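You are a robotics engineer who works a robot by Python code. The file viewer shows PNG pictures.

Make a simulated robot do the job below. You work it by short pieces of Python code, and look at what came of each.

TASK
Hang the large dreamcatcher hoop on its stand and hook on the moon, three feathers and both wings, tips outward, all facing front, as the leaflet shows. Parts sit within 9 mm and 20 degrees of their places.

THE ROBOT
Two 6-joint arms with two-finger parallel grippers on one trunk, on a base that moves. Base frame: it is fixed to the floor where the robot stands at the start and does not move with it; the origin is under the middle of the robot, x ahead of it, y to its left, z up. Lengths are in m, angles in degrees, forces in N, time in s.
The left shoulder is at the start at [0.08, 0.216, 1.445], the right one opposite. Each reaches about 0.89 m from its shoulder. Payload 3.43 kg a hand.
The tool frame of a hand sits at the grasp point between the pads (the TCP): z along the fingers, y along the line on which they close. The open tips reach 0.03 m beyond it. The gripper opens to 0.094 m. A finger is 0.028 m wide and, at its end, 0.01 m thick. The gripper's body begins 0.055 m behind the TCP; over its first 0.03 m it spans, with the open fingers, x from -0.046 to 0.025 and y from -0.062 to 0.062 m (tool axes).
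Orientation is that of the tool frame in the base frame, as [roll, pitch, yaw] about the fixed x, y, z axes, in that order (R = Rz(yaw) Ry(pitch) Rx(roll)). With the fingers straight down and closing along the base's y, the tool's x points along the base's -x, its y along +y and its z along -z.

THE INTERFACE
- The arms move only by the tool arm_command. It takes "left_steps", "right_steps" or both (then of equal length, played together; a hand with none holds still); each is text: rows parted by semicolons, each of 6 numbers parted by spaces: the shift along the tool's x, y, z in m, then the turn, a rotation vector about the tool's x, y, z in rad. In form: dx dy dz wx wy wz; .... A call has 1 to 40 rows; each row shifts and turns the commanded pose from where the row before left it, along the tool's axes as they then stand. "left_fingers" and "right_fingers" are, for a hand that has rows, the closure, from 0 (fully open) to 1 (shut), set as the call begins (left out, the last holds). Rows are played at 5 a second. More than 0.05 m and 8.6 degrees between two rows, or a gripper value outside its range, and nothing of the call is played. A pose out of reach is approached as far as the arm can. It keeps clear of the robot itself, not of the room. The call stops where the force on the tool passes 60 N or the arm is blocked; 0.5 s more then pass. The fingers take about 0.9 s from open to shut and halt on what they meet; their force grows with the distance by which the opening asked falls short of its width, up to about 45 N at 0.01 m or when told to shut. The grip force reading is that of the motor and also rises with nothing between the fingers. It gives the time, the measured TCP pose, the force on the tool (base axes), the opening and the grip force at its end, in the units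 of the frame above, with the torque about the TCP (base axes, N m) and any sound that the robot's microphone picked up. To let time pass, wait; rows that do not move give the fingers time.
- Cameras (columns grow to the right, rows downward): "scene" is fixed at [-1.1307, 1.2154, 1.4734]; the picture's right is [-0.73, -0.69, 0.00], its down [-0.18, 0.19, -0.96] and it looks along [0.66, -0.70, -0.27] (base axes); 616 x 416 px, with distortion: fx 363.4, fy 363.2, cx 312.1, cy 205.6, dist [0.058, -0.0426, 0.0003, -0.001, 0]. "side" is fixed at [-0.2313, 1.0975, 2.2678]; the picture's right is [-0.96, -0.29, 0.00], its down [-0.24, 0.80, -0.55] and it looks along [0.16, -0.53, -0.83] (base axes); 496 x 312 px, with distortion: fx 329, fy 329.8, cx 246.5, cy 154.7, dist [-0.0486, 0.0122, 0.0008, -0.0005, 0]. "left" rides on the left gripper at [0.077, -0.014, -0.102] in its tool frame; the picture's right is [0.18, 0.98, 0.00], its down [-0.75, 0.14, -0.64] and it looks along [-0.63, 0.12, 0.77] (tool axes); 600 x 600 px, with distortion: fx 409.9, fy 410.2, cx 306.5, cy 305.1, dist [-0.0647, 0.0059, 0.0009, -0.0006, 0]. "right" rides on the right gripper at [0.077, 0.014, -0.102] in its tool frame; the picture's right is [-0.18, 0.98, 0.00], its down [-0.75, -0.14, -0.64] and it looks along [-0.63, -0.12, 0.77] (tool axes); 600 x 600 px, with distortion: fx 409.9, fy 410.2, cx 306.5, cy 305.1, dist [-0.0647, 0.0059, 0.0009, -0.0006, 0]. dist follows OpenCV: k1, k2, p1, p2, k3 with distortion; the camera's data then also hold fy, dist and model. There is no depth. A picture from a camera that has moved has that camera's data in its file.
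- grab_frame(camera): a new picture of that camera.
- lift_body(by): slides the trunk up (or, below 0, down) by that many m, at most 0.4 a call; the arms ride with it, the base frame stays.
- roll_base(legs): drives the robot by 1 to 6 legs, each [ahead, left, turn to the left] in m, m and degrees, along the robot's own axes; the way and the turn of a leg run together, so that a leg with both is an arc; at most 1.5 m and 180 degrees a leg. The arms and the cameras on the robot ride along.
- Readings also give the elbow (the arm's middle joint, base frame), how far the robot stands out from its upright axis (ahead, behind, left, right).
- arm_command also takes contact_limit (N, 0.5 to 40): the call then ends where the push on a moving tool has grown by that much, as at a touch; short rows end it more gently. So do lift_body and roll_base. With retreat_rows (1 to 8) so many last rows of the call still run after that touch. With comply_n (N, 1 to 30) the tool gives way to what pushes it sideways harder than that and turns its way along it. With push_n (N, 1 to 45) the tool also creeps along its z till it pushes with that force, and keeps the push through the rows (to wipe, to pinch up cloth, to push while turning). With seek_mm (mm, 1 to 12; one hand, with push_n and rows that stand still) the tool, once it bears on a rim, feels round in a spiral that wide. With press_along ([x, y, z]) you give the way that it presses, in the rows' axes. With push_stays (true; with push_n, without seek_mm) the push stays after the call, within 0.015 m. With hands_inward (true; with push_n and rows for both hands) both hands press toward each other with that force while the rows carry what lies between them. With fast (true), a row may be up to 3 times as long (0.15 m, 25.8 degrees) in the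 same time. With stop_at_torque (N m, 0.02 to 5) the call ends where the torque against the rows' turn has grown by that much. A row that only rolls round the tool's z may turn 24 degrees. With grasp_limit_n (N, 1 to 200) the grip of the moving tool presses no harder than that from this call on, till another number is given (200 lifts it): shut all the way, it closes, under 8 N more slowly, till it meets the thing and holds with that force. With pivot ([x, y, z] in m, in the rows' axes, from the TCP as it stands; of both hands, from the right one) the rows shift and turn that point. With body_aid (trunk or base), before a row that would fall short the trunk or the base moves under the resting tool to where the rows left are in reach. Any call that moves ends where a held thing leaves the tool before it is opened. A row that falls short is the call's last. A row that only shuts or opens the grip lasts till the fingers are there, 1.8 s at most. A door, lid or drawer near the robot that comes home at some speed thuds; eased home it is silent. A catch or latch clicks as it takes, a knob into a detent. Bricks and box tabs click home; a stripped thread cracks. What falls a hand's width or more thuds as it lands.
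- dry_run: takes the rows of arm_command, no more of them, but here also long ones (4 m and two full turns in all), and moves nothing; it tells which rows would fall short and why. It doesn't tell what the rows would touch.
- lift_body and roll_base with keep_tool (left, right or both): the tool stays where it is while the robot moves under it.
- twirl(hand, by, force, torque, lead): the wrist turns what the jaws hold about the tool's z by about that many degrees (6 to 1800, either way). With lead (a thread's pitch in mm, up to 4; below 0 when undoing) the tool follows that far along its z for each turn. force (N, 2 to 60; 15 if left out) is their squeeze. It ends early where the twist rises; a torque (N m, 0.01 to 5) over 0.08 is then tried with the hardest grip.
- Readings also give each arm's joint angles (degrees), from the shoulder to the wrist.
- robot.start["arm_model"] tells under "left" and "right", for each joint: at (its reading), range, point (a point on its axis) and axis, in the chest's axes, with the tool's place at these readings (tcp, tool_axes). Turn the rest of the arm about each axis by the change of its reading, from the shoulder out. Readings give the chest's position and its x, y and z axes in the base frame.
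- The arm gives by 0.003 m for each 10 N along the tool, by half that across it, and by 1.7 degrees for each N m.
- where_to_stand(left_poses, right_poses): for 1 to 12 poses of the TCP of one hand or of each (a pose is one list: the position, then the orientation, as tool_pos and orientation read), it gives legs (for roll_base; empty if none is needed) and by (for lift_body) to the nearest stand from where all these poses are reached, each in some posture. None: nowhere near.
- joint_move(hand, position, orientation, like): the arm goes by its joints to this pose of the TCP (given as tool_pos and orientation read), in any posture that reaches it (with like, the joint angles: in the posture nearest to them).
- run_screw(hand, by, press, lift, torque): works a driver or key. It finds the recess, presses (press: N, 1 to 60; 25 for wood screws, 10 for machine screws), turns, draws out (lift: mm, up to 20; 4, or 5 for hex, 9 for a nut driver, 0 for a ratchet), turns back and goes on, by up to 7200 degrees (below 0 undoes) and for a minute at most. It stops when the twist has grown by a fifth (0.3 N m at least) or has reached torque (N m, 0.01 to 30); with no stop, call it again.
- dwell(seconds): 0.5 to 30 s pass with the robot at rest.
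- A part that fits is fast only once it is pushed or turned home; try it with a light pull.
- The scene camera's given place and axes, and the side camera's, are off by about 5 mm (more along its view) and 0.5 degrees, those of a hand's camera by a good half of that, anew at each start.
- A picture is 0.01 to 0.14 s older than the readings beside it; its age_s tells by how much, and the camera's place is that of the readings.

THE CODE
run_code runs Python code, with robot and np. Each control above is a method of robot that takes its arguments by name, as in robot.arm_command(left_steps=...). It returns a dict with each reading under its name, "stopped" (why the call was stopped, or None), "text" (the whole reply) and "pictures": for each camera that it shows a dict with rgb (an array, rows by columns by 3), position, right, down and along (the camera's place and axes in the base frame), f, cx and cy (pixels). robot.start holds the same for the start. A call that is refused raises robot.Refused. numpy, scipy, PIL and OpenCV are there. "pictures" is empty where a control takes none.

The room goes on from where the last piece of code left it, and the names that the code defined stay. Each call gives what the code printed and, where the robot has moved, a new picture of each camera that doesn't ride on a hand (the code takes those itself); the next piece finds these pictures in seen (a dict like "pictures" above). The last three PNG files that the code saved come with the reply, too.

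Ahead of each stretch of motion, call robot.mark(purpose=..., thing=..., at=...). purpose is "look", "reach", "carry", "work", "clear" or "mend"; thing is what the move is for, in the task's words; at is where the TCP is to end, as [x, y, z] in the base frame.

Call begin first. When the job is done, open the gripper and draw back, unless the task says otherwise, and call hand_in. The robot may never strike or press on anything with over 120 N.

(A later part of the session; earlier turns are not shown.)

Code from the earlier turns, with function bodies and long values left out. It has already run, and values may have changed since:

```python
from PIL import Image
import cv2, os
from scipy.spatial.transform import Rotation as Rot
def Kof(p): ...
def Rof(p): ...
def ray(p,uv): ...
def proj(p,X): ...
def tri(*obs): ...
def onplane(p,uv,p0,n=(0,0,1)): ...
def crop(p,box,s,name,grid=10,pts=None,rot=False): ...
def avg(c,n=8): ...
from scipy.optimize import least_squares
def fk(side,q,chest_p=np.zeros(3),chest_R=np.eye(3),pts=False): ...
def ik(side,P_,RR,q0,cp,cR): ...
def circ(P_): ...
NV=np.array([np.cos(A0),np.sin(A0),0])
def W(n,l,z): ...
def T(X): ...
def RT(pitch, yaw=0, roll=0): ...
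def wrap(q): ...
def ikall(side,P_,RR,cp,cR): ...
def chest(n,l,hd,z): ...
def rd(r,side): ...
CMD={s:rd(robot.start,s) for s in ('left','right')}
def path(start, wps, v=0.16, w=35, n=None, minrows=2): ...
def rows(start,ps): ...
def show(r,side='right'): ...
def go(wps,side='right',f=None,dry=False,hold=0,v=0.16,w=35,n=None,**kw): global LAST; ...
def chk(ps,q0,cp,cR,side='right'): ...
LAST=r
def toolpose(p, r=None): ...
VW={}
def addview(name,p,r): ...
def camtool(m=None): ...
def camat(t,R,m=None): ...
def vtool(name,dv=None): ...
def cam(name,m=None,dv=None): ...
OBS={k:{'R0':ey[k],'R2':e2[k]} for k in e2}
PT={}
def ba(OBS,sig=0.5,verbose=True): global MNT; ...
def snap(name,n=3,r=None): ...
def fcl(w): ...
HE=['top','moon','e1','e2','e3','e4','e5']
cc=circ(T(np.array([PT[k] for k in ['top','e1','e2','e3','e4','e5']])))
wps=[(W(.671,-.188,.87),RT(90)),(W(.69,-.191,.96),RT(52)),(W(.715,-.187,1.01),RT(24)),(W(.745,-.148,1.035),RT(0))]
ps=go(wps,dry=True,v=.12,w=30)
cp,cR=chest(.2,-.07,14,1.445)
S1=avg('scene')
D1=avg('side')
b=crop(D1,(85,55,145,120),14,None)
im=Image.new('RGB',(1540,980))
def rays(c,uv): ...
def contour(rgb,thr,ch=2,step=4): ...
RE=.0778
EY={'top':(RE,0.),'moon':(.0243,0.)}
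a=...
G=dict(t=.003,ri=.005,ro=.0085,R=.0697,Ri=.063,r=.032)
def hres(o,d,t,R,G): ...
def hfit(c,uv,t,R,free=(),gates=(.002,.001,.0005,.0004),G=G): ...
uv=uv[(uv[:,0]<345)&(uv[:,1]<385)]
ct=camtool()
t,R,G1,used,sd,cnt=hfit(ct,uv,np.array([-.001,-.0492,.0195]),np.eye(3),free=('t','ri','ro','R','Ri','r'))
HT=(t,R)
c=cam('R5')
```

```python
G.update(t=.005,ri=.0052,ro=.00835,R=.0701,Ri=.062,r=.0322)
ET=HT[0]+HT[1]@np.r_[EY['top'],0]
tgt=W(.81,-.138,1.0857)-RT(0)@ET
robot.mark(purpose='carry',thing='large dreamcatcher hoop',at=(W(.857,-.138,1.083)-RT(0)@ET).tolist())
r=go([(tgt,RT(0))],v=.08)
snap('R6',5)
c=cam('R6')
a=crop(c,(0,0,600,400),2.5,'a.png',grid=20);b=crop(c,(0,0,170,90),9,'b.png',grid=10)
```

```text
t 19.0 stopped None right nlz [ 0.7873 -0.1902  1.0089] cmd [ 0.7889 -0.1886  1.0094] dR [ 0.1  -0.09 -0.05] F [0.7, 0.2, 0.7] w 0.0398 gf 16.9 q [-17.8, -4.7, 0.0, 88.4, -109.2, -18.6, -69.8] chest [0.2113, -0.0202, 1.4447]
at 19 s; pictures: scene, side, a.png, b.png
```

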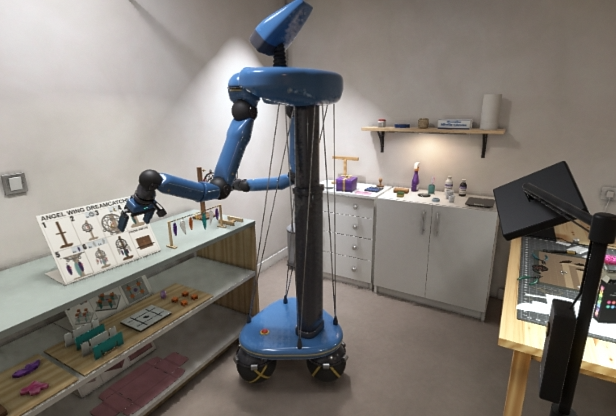

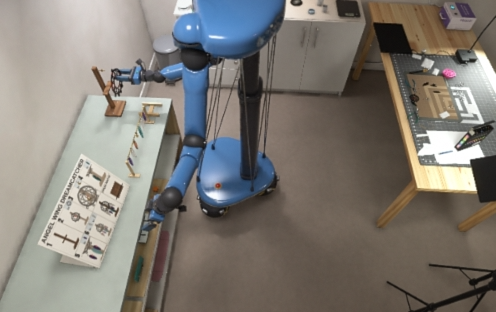

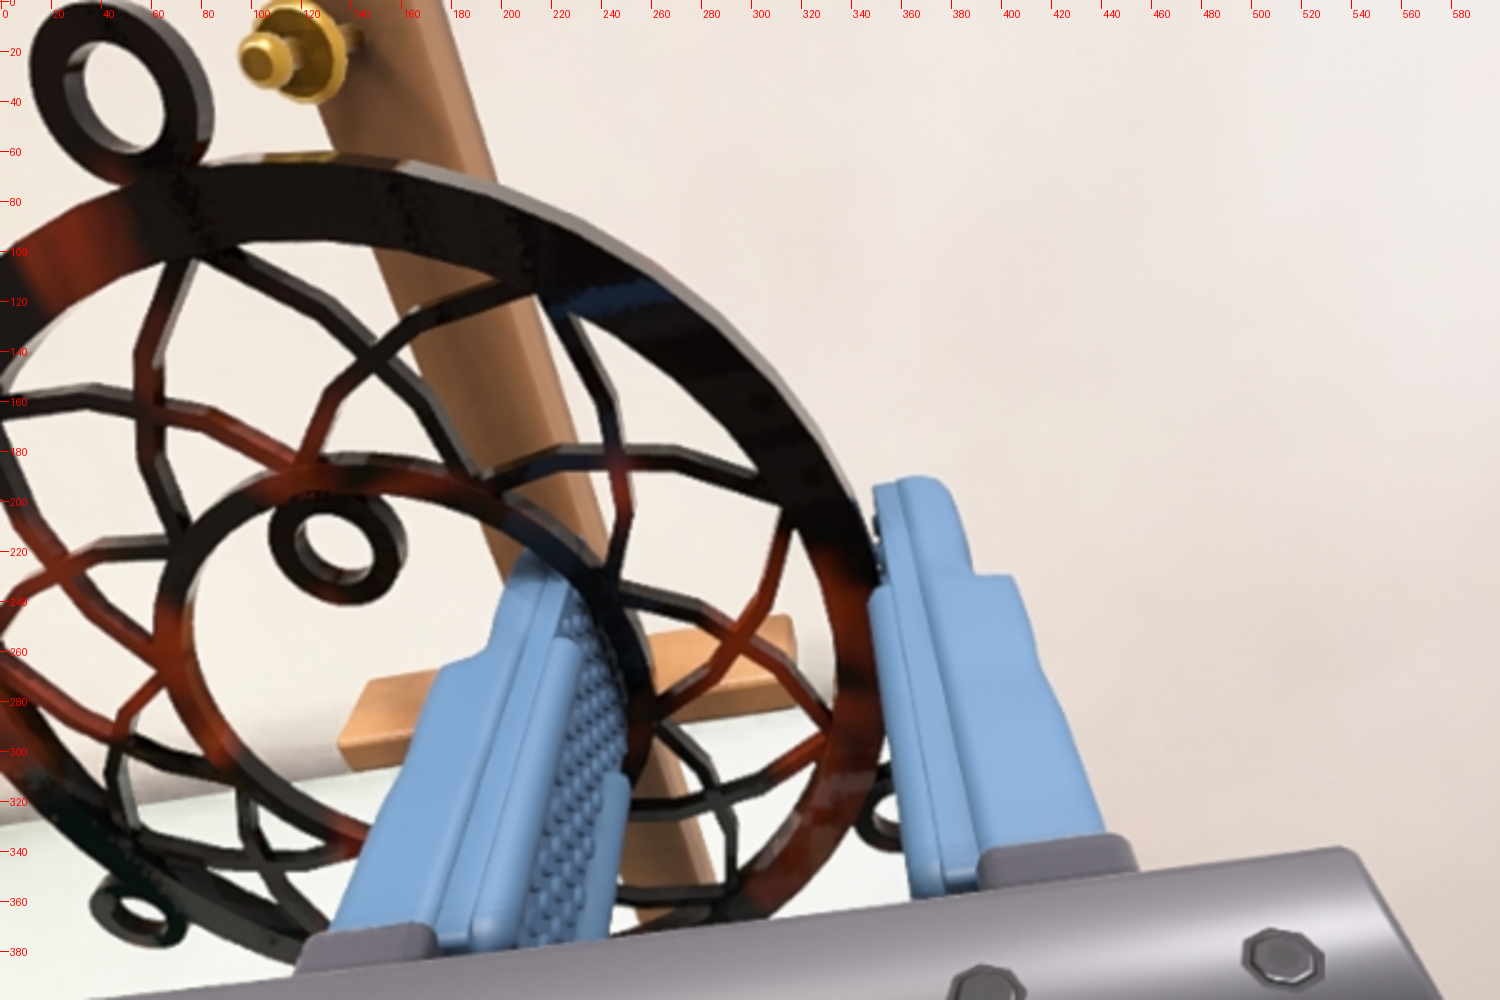

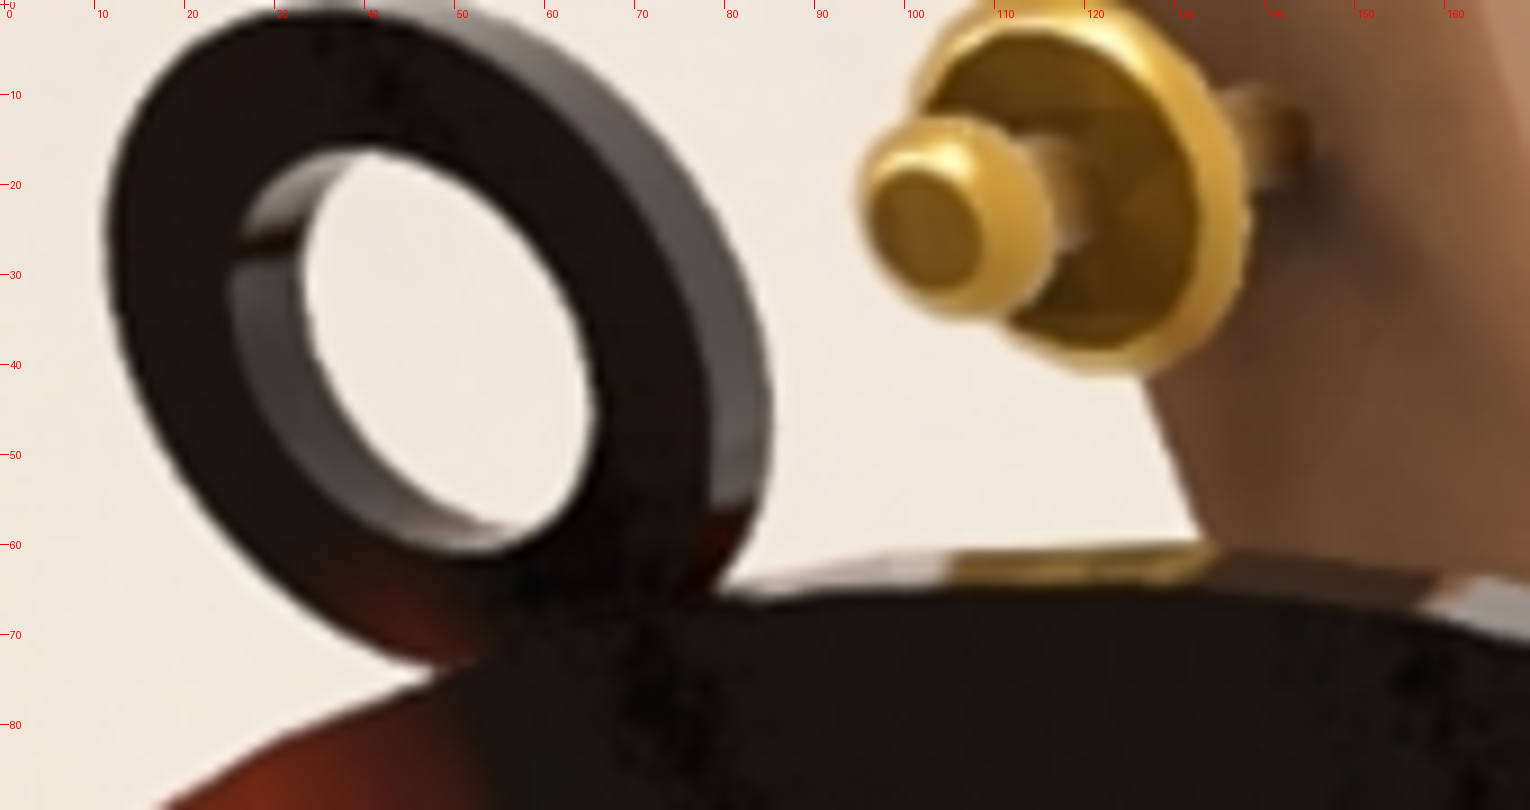

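```python
OBS['pegtip']={'R5':(253.8,58.3),'R6':(102.5,25.0)}
OBS['collar']={'R5':(256.8,53.3),'R6':(117.2,20.5)}
OBS['bead']={'R5':(254.3,57),'R6':(105.5,23.6)}
ba(OBS,verbose=False)
t6,R6_=vtool('R6');print('tool',T(t6),VW['R6']['dv'][:3],'cmd',T(CMD['right'][0]))
ct=camtool();t,R,_,used,sd,cnt=hfit(ct,uv,*HT);ET=t+R@np.r_[EY['top'],0];print(ET)
for k in ('pegtip','bead','collar'): print(k,T(PT[k]),'rel eyelet (tool)',R6_.T@(PT[k]-t6)-ET,[np.round(proj(cam(v),PT[k])[0]-u,1).tolist() for v,u in OBS[k].items()])
c=cam('R6')
for z in (.955,.965,.975):
    q=[T(onplane(c,u,z)) for u in [(134.5,297),(318.5,270),(147,272),(315.5,245.5)]];print(z,q,np.degrees(np.arctan2(q[0][0]-q[1][0],q[0][1]-q[1][1])),np.degrees(np.arctan2(q[2][0]-q[3][0],q[2][1]-q[3][1])))
print('bead dia',np.linalg.norm(onplane(c,(103,12.3),PT['bead'],NV)-onplane(c,(108,35),PT['bead'],NV)))
```

```text
mount mm [-1.2043  3.4187  1.3128] deg [ 0.0418 -0.1409 -0.0688] sd [0.7253 0.4608 1.0602] pad [-0.2342  0.086  -0.128 ] cost 5.942070654582409
tool [ 0.7879 -0.19    1.009 ] [ 0.     -0.0001  0.0002] cmd [ 0.7889 -0.1886  1.0094]
[ 0.0764 -0.0505  0.0211]
pegtip [ 0.8494 -0.1371  1.0849] rel eyelet (tool) [-0.0004 -0.0023  0.0404] [[-0.0, 0.1], [0.0, -0.1]]
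bead [ 0.8522 -0.137   1.085 ] rel eyelet (tool) [-0.0003 -0.0023  0.0433] [[0.0, -0.0], [-0.0, 0.0]]
collar [ 0.8631 -0.1371  1.085 ] rel eyelet (tool) [-0.0003 -0.0022  0.0542] [[-0.0, 0.0], [0.0, -0.0]]
0.955 [array([ 0.8731, -0.0797,  0.955 ]), array([ 0.8721, -0.1898,  0.955 ]), array([ 0.8985, -0.0796,  0.955 ]), array([ 0.8978, -0.1886,  0.955 ])] 0.5352369779346409 0.35282257677060086
0.965 [array([ 0.8588, -0.0896,  0.965 ]), array([ 0.8579, -0.1912,  0.965 ]), array([ 0.8822, -0.0894,  0.965 ]), array([ 0.8816, -0.19  ,  0.965 ])] 0.5352369779346818 0.35282257677064943
0.975 [array([ 0.8445, -0.0994,  0.975 ]), array([ 0.8437, -0.1926,  0.975 ]), array([ 0.866 , -0.0993,  0.975 ]), array([ 0.8654, -0.1915,  0.975 ])] 0.5352369779346612 0.3528225767706378
bead dia 0.006859504666858245
at 19 s; pictures: none, as the robot has not moved
```

```python
def rel(dx=0,dy=0,dz=0,base=None):
    p,R=base or CMD['right'];return (p+R@np.array([dx,dy,dz]),R)
def reln(dn=0,dl=0,dz=0,base=None):
    p,R=base or CMD['right'];return (p+W(dn,dl,dz),R)
r=go([rel(-.0003,-.0023,.018),rel(-.0003,-.0023,.0355)],v=.04)
snap('R7',5)
c=cam('R7');pp=proj(c,[PT[k] for k in ('pegtip','bead','collar')]);print(pp)
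crop(c,(0,0,170,90),9,'b.png',grid=10,pts=pp)
```

```text
t 20.7 stopped None right nlz [ 0.8226 -0.187   1.0089] cmd [ 0.8244 -0.1863  1.0091] dR [ 0.2  -0.07 -0.07] F [-0.5, 0.0, -0.2] w 0.0398 gf 17.1 q [-16.5, 0.8, 0.0, 82.3, -112.3, -17.6, -66.7] chest [0.2115, -0.02, 1.4447]
[[60.095  35.2461]
 [64.6358 33.334 ]
 [81.9203 28.7116]]
at 21 s; pictures: scene, side, b.png
```

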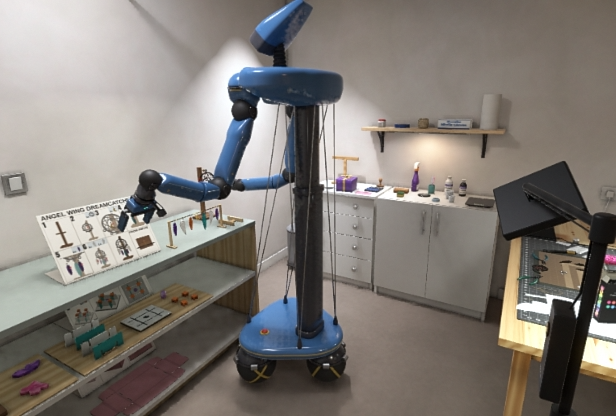

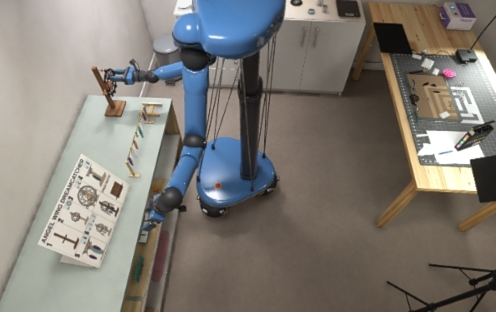

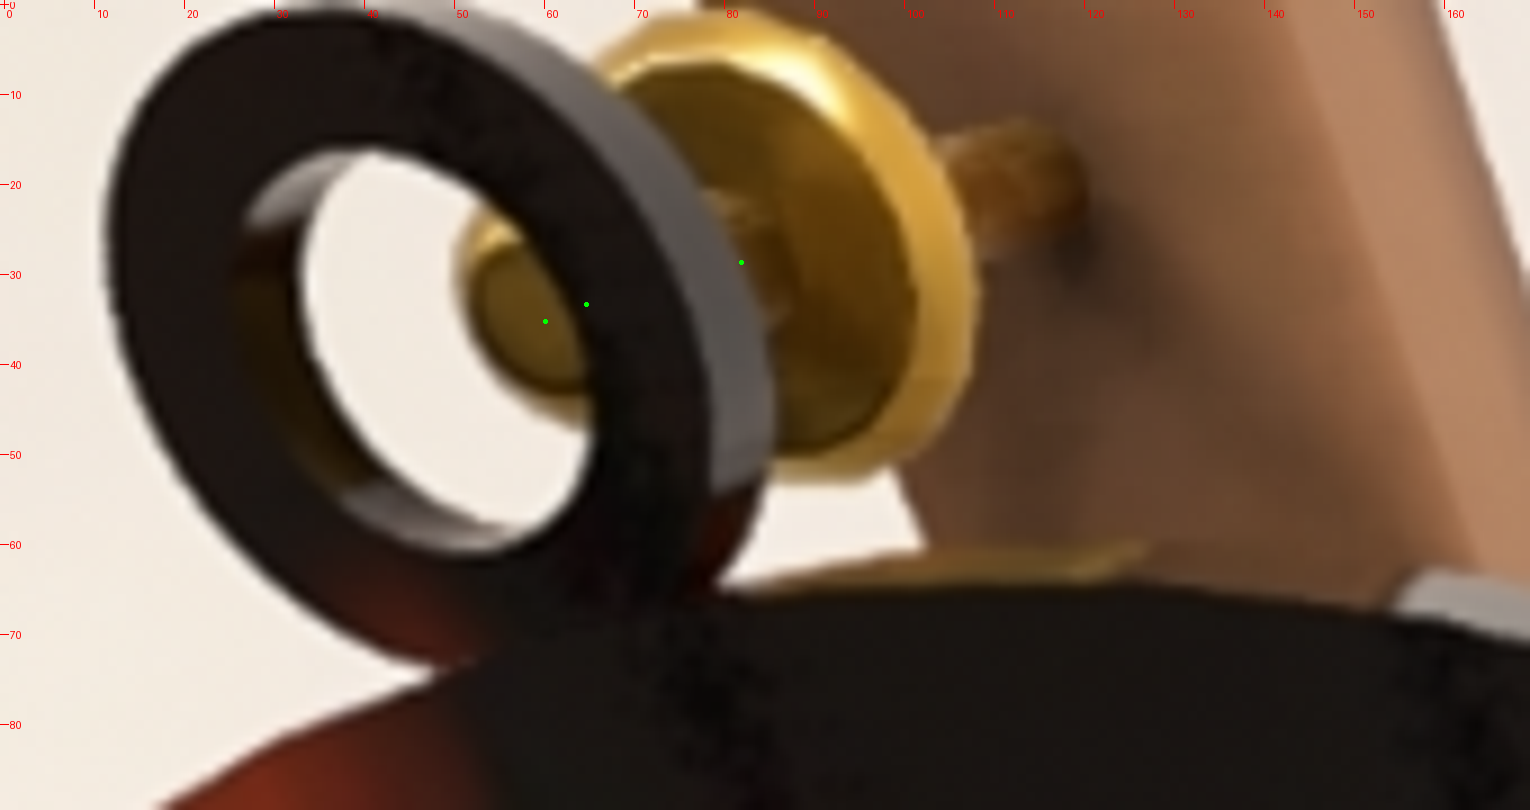

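```python
OBS['pegtip']['R7']=(59.6,35.0);OBS['collar']['R7']=(82.3,28.3)
ba(OBS,verbose=False)
t7,R7_=vtool('R7')
for k in ('pegtip','collar'): print(k,T(PT[k]),'rel eyelet (tool)',R7_.T@(PT[k]-t7)-ET)
d=R7_.T@(PT['collar']-t7)-ET
robot.mark(purpose='carry',thing='large dreamcatcher hoop',at=rel(d[0]-.003,d[1],d[2]-.0034)[0].tolist())
r=go([rel(d[0],d[1],.003),rel(d[0],d[1],d[2]-.0034)],v=.02,contact_limit=3)
snap('R8',5)
c=cam('R8');pp=proj(c,[PT[k] for k in ('pegtip','bead','collar')]);print(pp)
crop(c,(0,0,170,90),9,'b.png',grid=10,pts=pp)
```

```text
mount mm [-1.2203  3.4113  1.3113] deg [ 0.0403 -0.1358 -0.0703] sd [0.7102 0.4586 1.06  ] pad [-0.2355  0.0833 -0.1301] cost 6.172355910982434
pegtip [ 0.849  -0.1372  1.0849] rel eyelet (tool) [-0.      0.0007  0.0046]
collar [ 0.8633 -0.1371  1.085 ] rel eyelet (tool) [0.0001 0.0006 0.0189]
t 22.7 stopped stopped in row 6 (right hand): the force on the tool changed by as much as was asked; the commanded pose now lies on the row's line, as far along as the tool got right nlz [ 0.8386 -0.188   1.0089] cmd [ 0.8399 -0.1869  1.0092] dR [ 0.3  -0.08 -0.06] F [0.2, 0.3, -0.8] w 0.0398 gf 17.1 q [-15.7, 3.2, 0.0, 79.6, -114.3, -17.0, -64.7] chest [0.2112, -0.0201, 1.4447]
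   ! stopped in row 6 (right hand): the force on the tool changed by as much as was asked; the commanded pose now lies on the row's line, as far along as the tool got
[[26.9279 45.3441]
 [33.0813 42.8556]
 [55.0275 36.7026]]
at 23 s; pictures: scene, side, b.png
```

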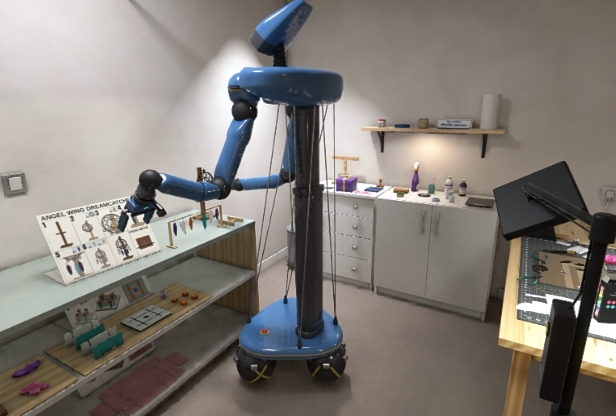

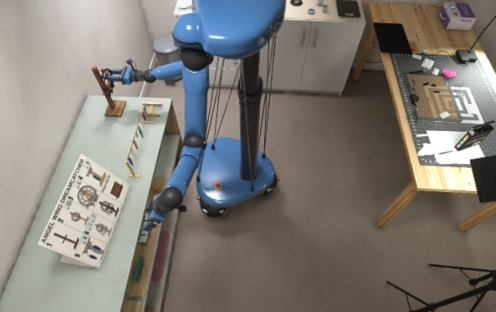

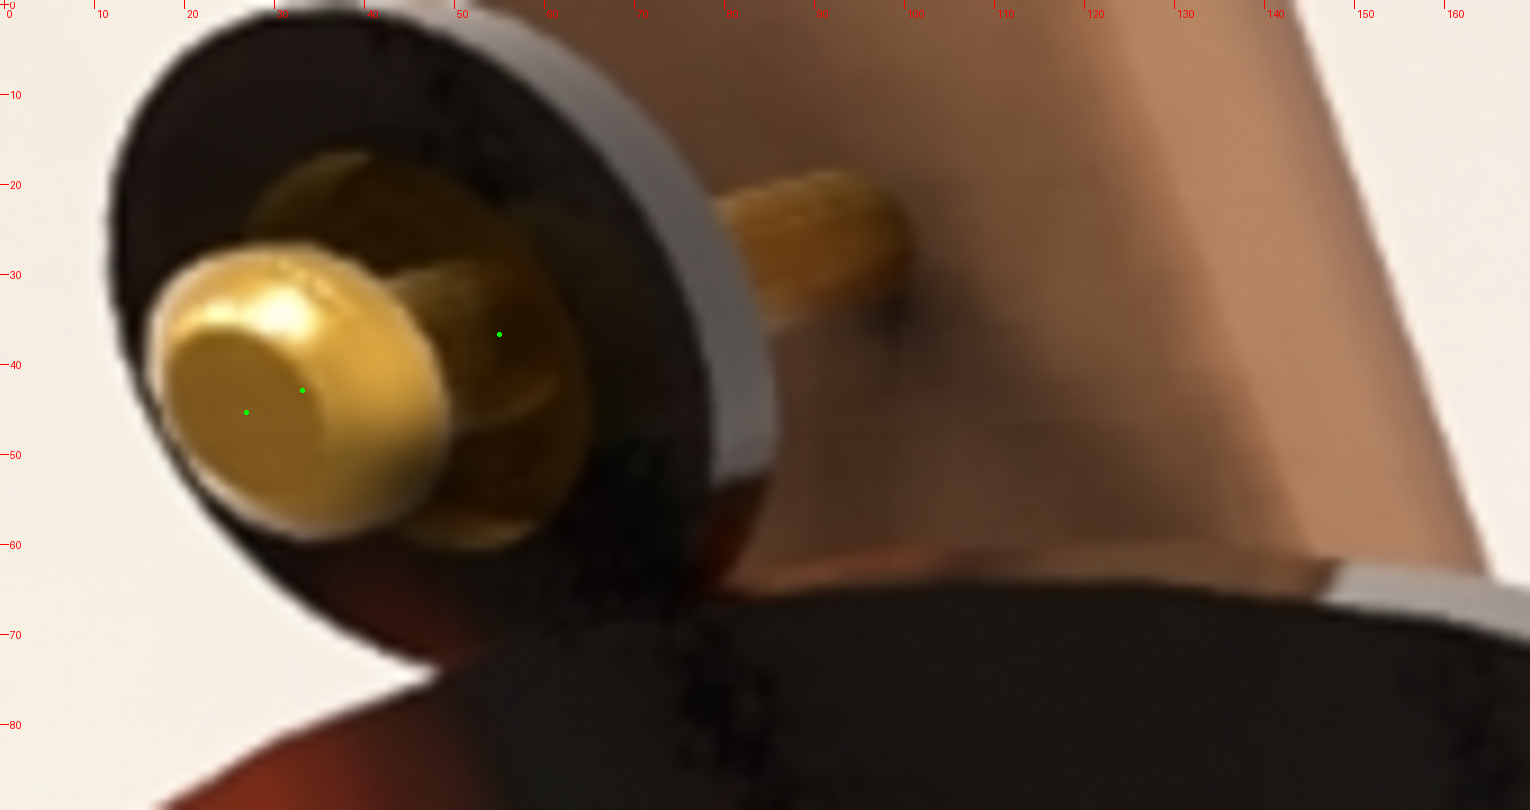

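```python
r=go([reln(-.0003,0,-.003)],v=.02)
robot.mark(purpose='clear',thing='large dreamcatcher hoop',at=reln(-.075,.02,.0)[0].tolist())
r=go([CMD['right']],f=fcl(.053),n=1)
snap('R9',3)
r=go([reln(-.03),reln(-.075,.02,.0)],v=.08)
snap('R10',4)
crop(cam('R9'),(0,0,600,400),2,'a.png',grid=20)
crop(cam('R10'),(0,0,600,400),2.5,'b.png',grid=20)
```

```text
t 23.3 stopped None right nlz [ 0.8395 -0.186   1.006 ] cmd [ 0.8383 -0.188   1.0059] dR [0.1  0.08 0.06] F [-0.4, 0.2, 0.1] w 0.0398 gf 16.4 q [-15.7, 3.3, 0.0, 79.0, -115.9, -17.2, -63.1] chest [0.2113, -0.0201, 1.4447]
t 24.1 stopped None right nlz [ 0.8386 -0.1869  1.0055] cmd [ 0.8383 -0.188   1.0059] dR [-0.2   0.02 -0.02] F [0.7, 0.7, 0.4] w 0.0528 gf 0.1 q [-15.7, 3.2, 0.0, 79.1, -115.9, -17.2, -63.1] chest [0.2113, -0.0201, 1.4447]
t 25.8 stopped None right nlz [ 0.7646 -0.1672  1.005 ] cmd [ 0.7633 -0.168   1.0059] dR [-0.1   0.08  0.06] F [-0.6, -0.2, -0.6] w 0.0528 gf 0.1 q [-23.1, -7.0, 0.0, 90.2, -105.6, -23.8, -73.1] chest [0.2113, -0.0201, 1.4447]
at 26 s; pictures: scene, side, a.png, b.png
```

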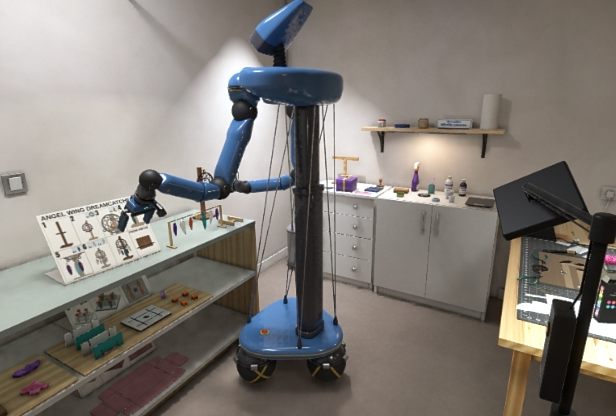

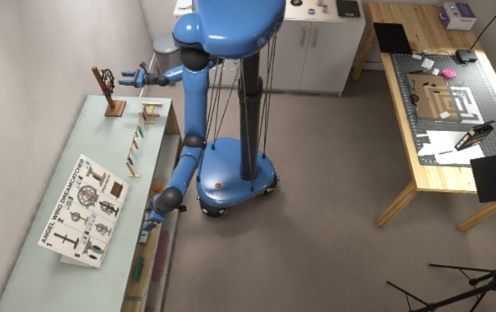

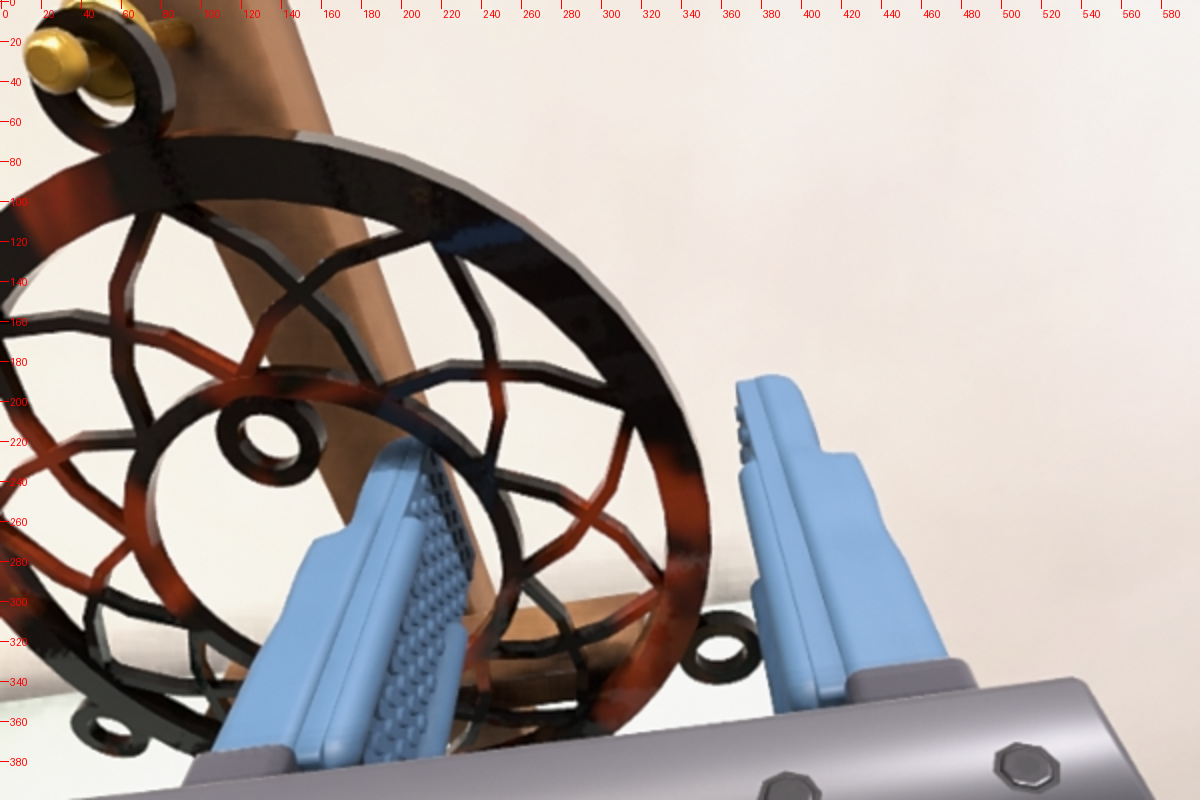

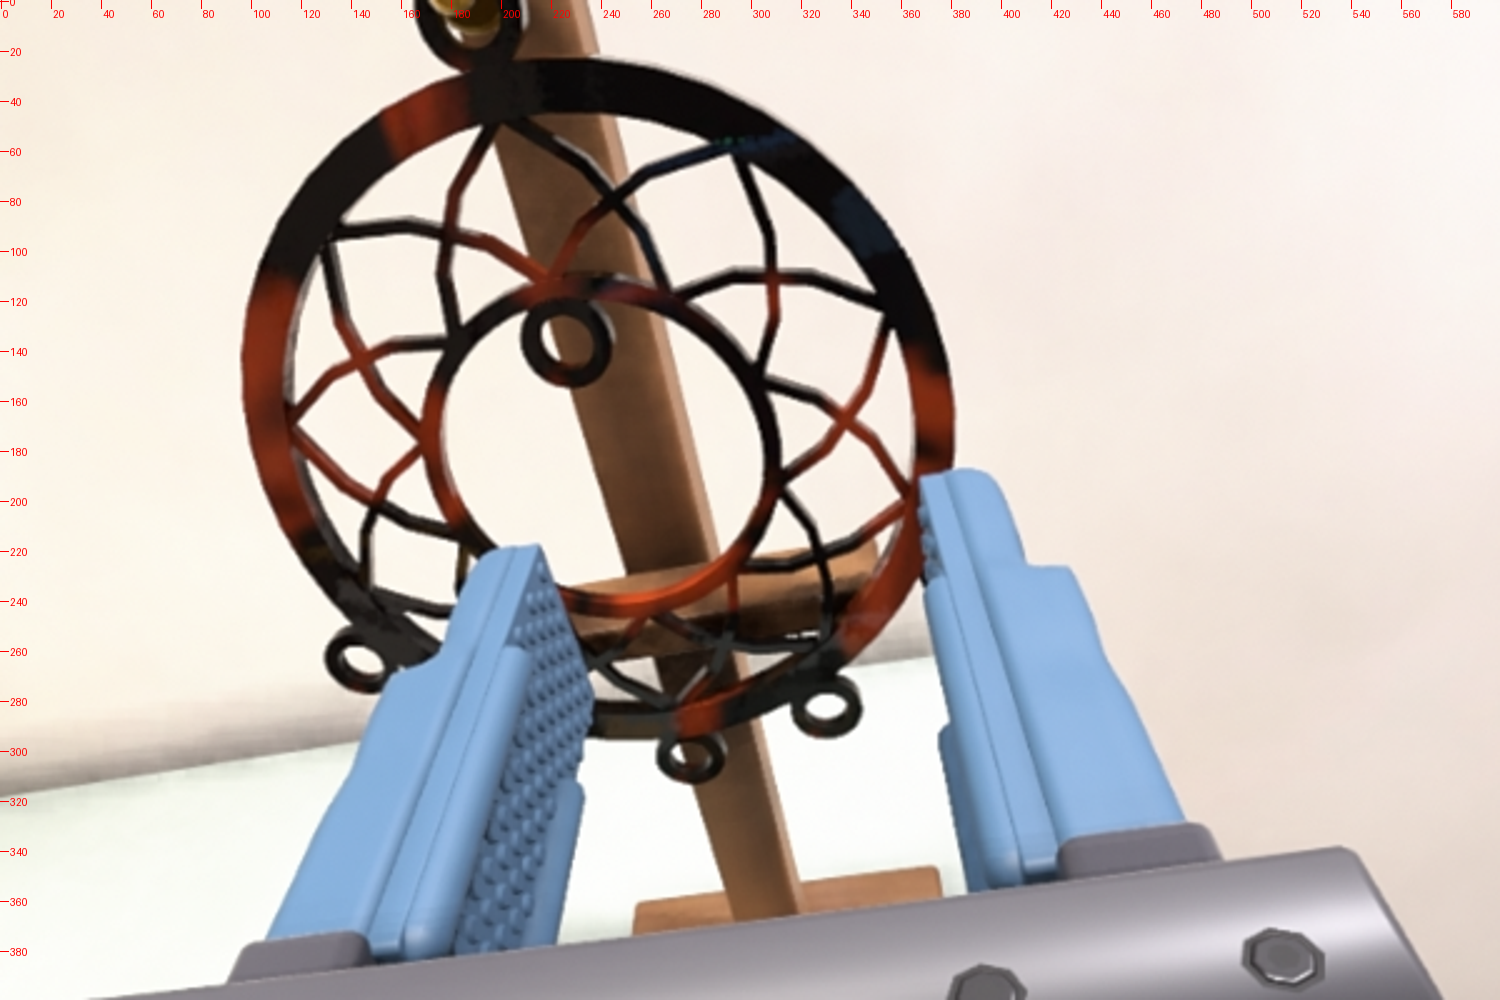

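```python
def hoopfit(name,t0,R0_,thr=175,mask=None,gates=(.002,.001,.0006,.0004)):
    c=cam(name);uv=contour(c['rgb'],thr,2);uv=uv[uv[:,1]<385-uv[:,0]*.1]
    if mask is not None: uv=uv[mask(uv)]
    t,R,_,used,sd,cnt=hfit(c,uv,t0,R0_,gates=gates)
    print(name,'hoop',T(t),'rot',np.degrees(Rot.from_matrix(RT(0).T@R).as_rotvec()).round(2),'sd',round(sd,3),cnt)
    return t,R,used
h0=W(.860,-.137,1.085-.0033-RE)
t9,R9_,u9=hoopfit('R9',h0,RT(0));t10,R10_,u10=hoopfit('R10',h0,RT(0))
HW=(t10,R10_)
def eyes(H): return {k:H[0]+H[1]@np.r_[e,0] for k,e in EY.items()}
for k,v in eyes(HW).items(): print(k,T(v))
crop(cam('R10'),(80,0,400,330),3,'a.png',grid=20,pts=u10[::3])
wps=[(W(.67,-.10,1.035),RT(0,16)),(W(.58,.02,1.04),RT(0,33))]
ps=go(wps,dry=True)
print(chk(ps,LAST['right_joint angles'],cp,cR)[::2].round())
```

```text
R9 hoop [ 0.8598 -0.137   1.0041] rot [-0.28  0.06  0.1 ] sd 0.161 [ 37  96  69  71  44  54   0   0   0   0   0   0  17  54 357 294 149]
R10 hoop [ 0.8594 -0.1363  1.0036] rot [0.07 0.22 0.23] sd 0.181 [  6  30  17  31   2   8  31  48  11  20   0   0  34  49 478 344 214]
top [ 0.8591 -0.1366  1.0814]
moon [ 0.8593 -0.1364  1.0279]
e1 [ 0.8596 -0.2048  0.9668]
e2 [ 0.8597 -0.1713  0.9342]
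e3 [ 0.8597 -0.136   0.9258]
e4 [ 0.8596 -0.1007  0.9345]
e5 [ 0.8594 -0.0674  0.9674]
11 rows every row is in reach
[[ -23.   -8.   92. -105.  -23.  -73.    0.]
 [ -27.  -14.  100. -102.  -20.  -78.    0.]
 [ -34.  -19.  106. -100.  -18.  -79.    0.]
 [ -43.  -21.  108.  -99.  -20.  -80.    0.]
 [ -52.  -20.  107.  -97.  -23.  -83.    0.]
 [ -57.  -19.  107.  -96.  -24.  -84.    0.]]
at 26 s; pictures: scene, side, a.png
```

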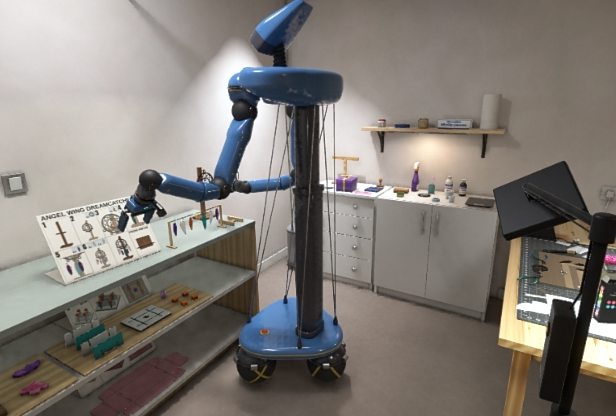

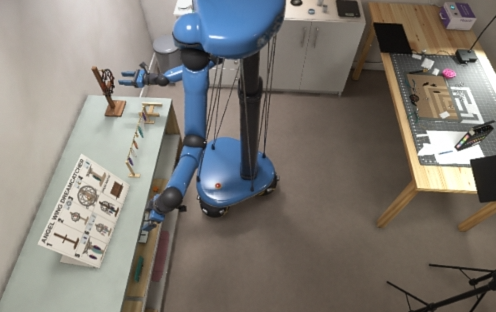

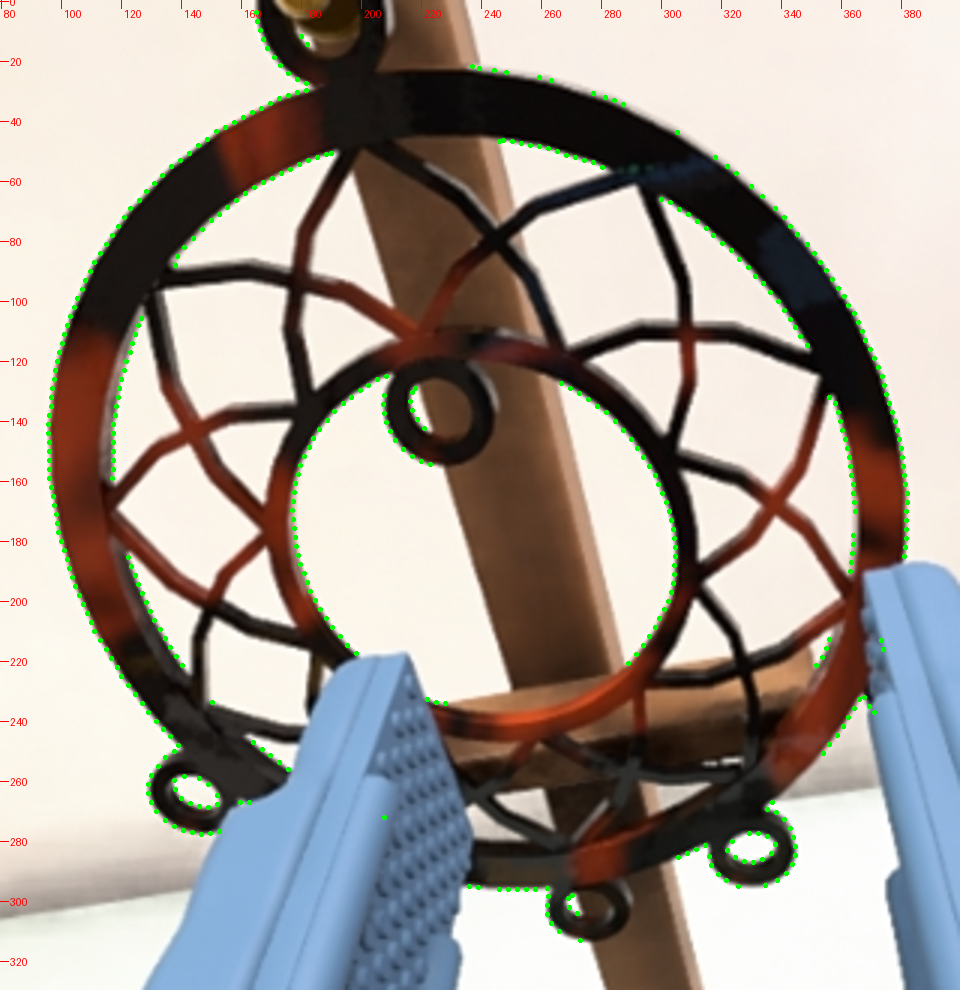

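```python
robot.mark(purpose='reach',thing='moon',at=W(.638,.119,.888).tolist())
r=go(wps)
snap('R11',3)
r=robot.lift_body(by=-0.145);LAST=r
for s in ('left','right'): CMD[s]=(CMD[s][0]+np.array([0,0,-.145]),CMD[s][1])
show(r);show(r,'left')
snap('R12',6)
crop(cam('R11'),(0,0,600,400),2,'a.png',grid=20)
crop(cam('R12'),(0,0,600,400),2.5,'b.png',grid=20)
```

```text
t 28.5 stopped None right nlz [0.5806 0.0213 1.0404] cmd [0.58 0.02 1.04] dR [-0.6   0.18  0.09] F [0.1, 0.2, 0.5] w 0.0528 gf 0.1 q [-57.1, -18.5, 0.0, 106.3, -95.3, -24.5, -84.2] chest [0.2112, -0.0202, 1.4447]
t 30.8 stopped None right nlz [0.5806 0.0231 0.896 ] cmd [0.58  0.02  0.895] dR [-0.4   0.19  0.08] F [0.1, 0.5, 0.7] w 0.0528 gf 0.1 q [-57.1, -18.5, 0.0, 106.2, -95.5, -24.5, -84.0] chest [0.2108, -0.0207, 1.3021]
t 30.8 stopped None left nlz [0.4409 0.6267 0.9063] cmd [0.44  0.63  0.905] dR [ 0.12 -0.2   0.16] F [1.2, -0.6, 0.2] w 0.0939 gf 0.0 q [84.9, 23.5, 0.0, 89.4, 36.5, -105.9, -72.6] chest [0.2108, -0.0207, 1.3021]
at 31 s; pictures: scene, side, a.png, b.png
```

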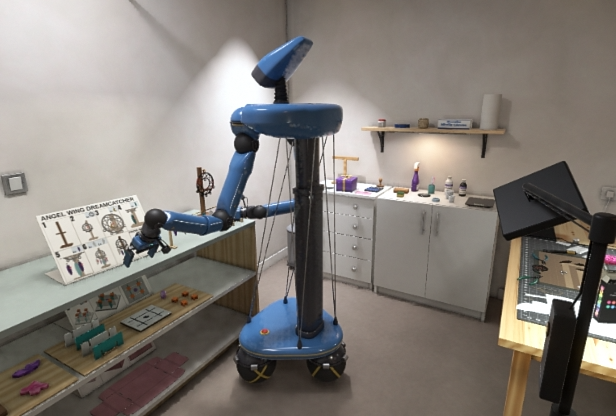

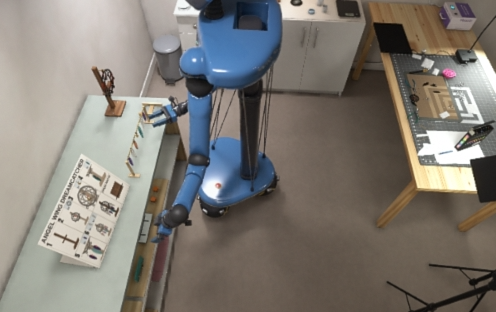

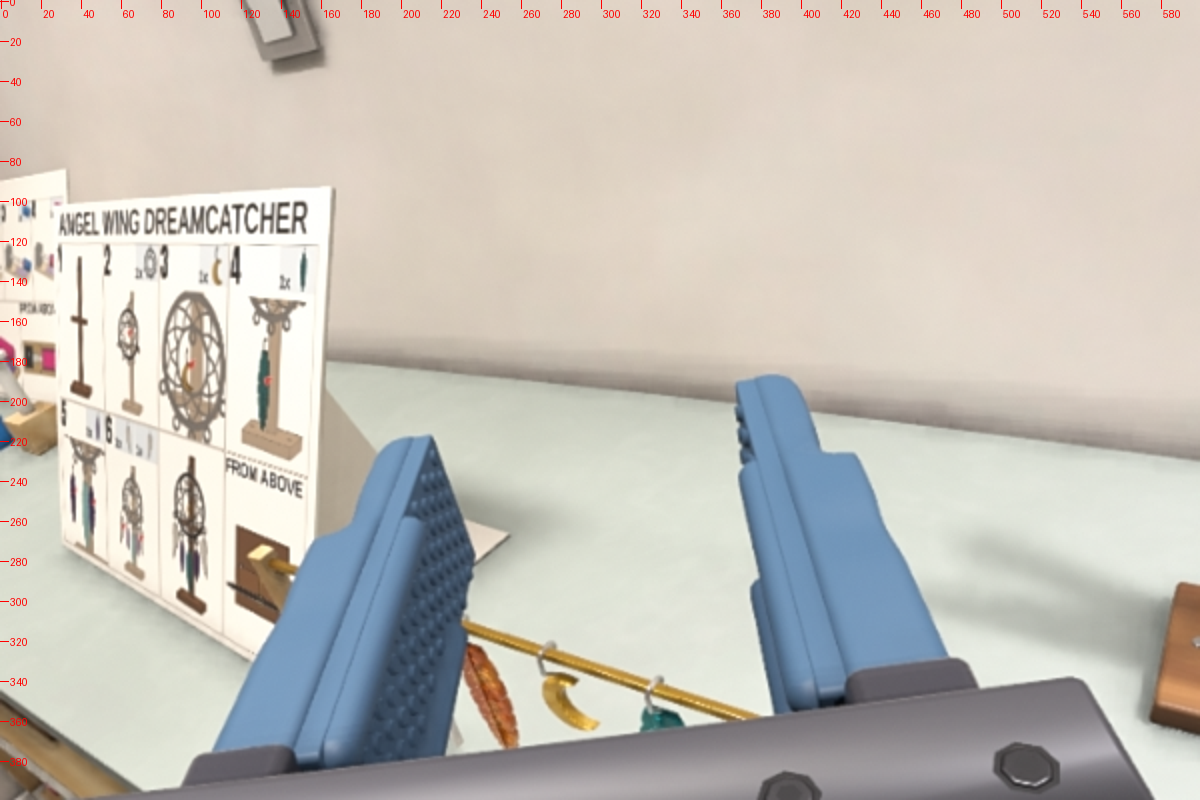

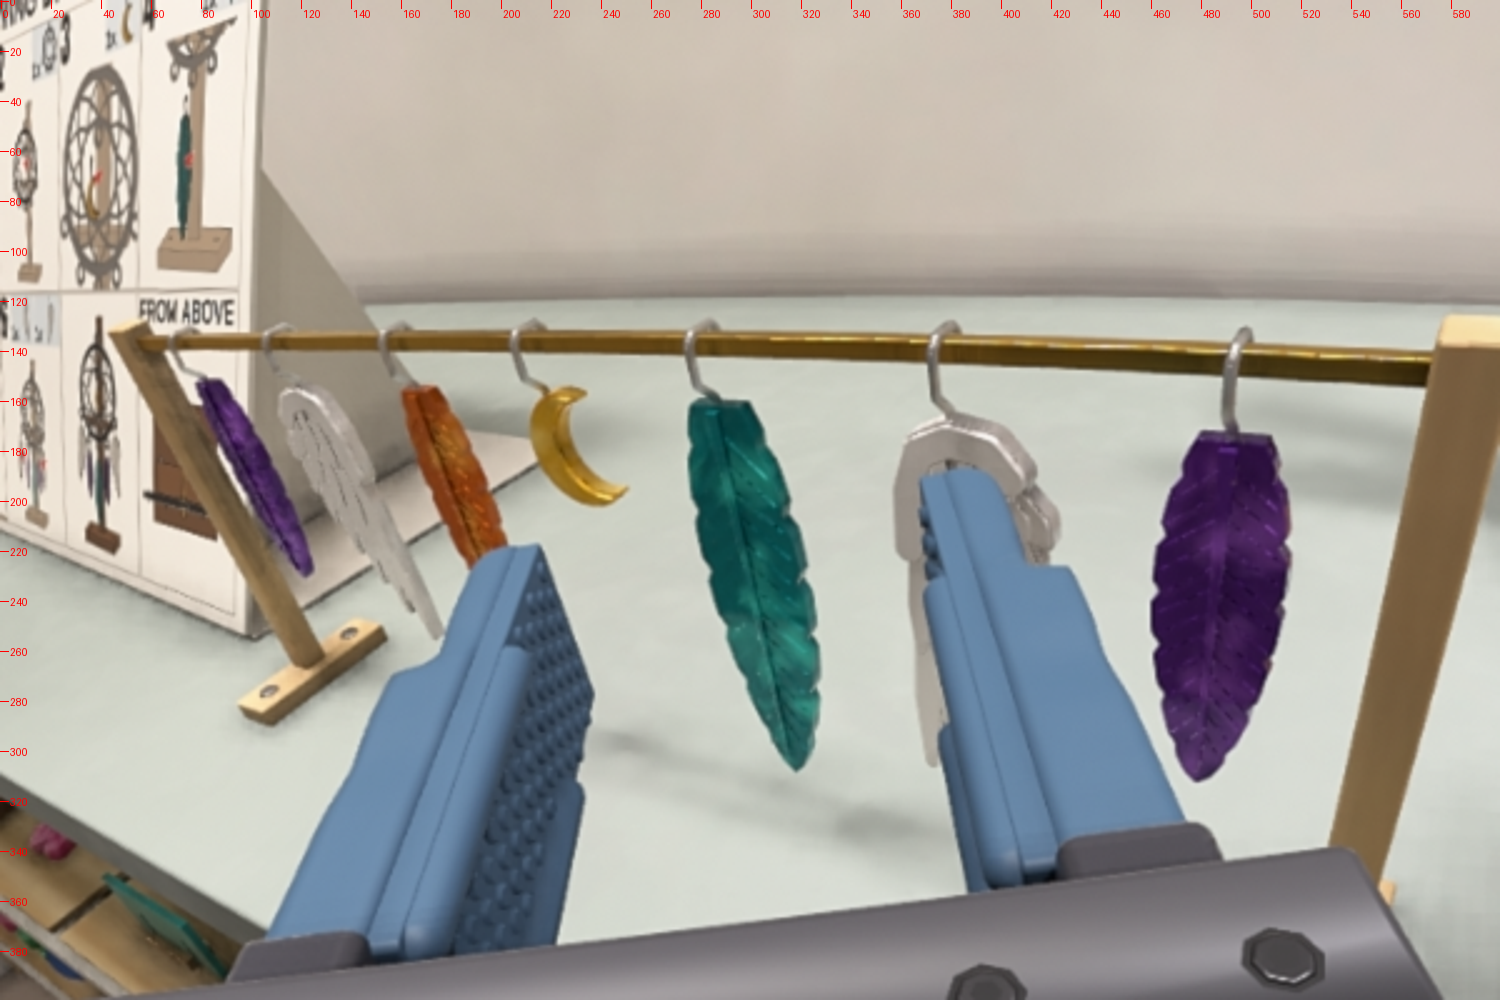

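```python
snap('R12',10)
c=cam('R12')
crop(c,(55,115,255,210),9,'a.png',grid=10)
crop(c,(260,115,420,185),11,'b.png',grid=10)
a=crop(cam('R11'),(220,300,350,380),10,None,grid=10);b=crop(c,(470,120,530,190),10,None,grid=10)
im=Image.new('RGB',(1900,800));im.paste(a,(0,0));im.paste(b,(1300,0));im.save('c.png')
```

```text
at 31 s; pictures: a.png, b.png, c.png
```

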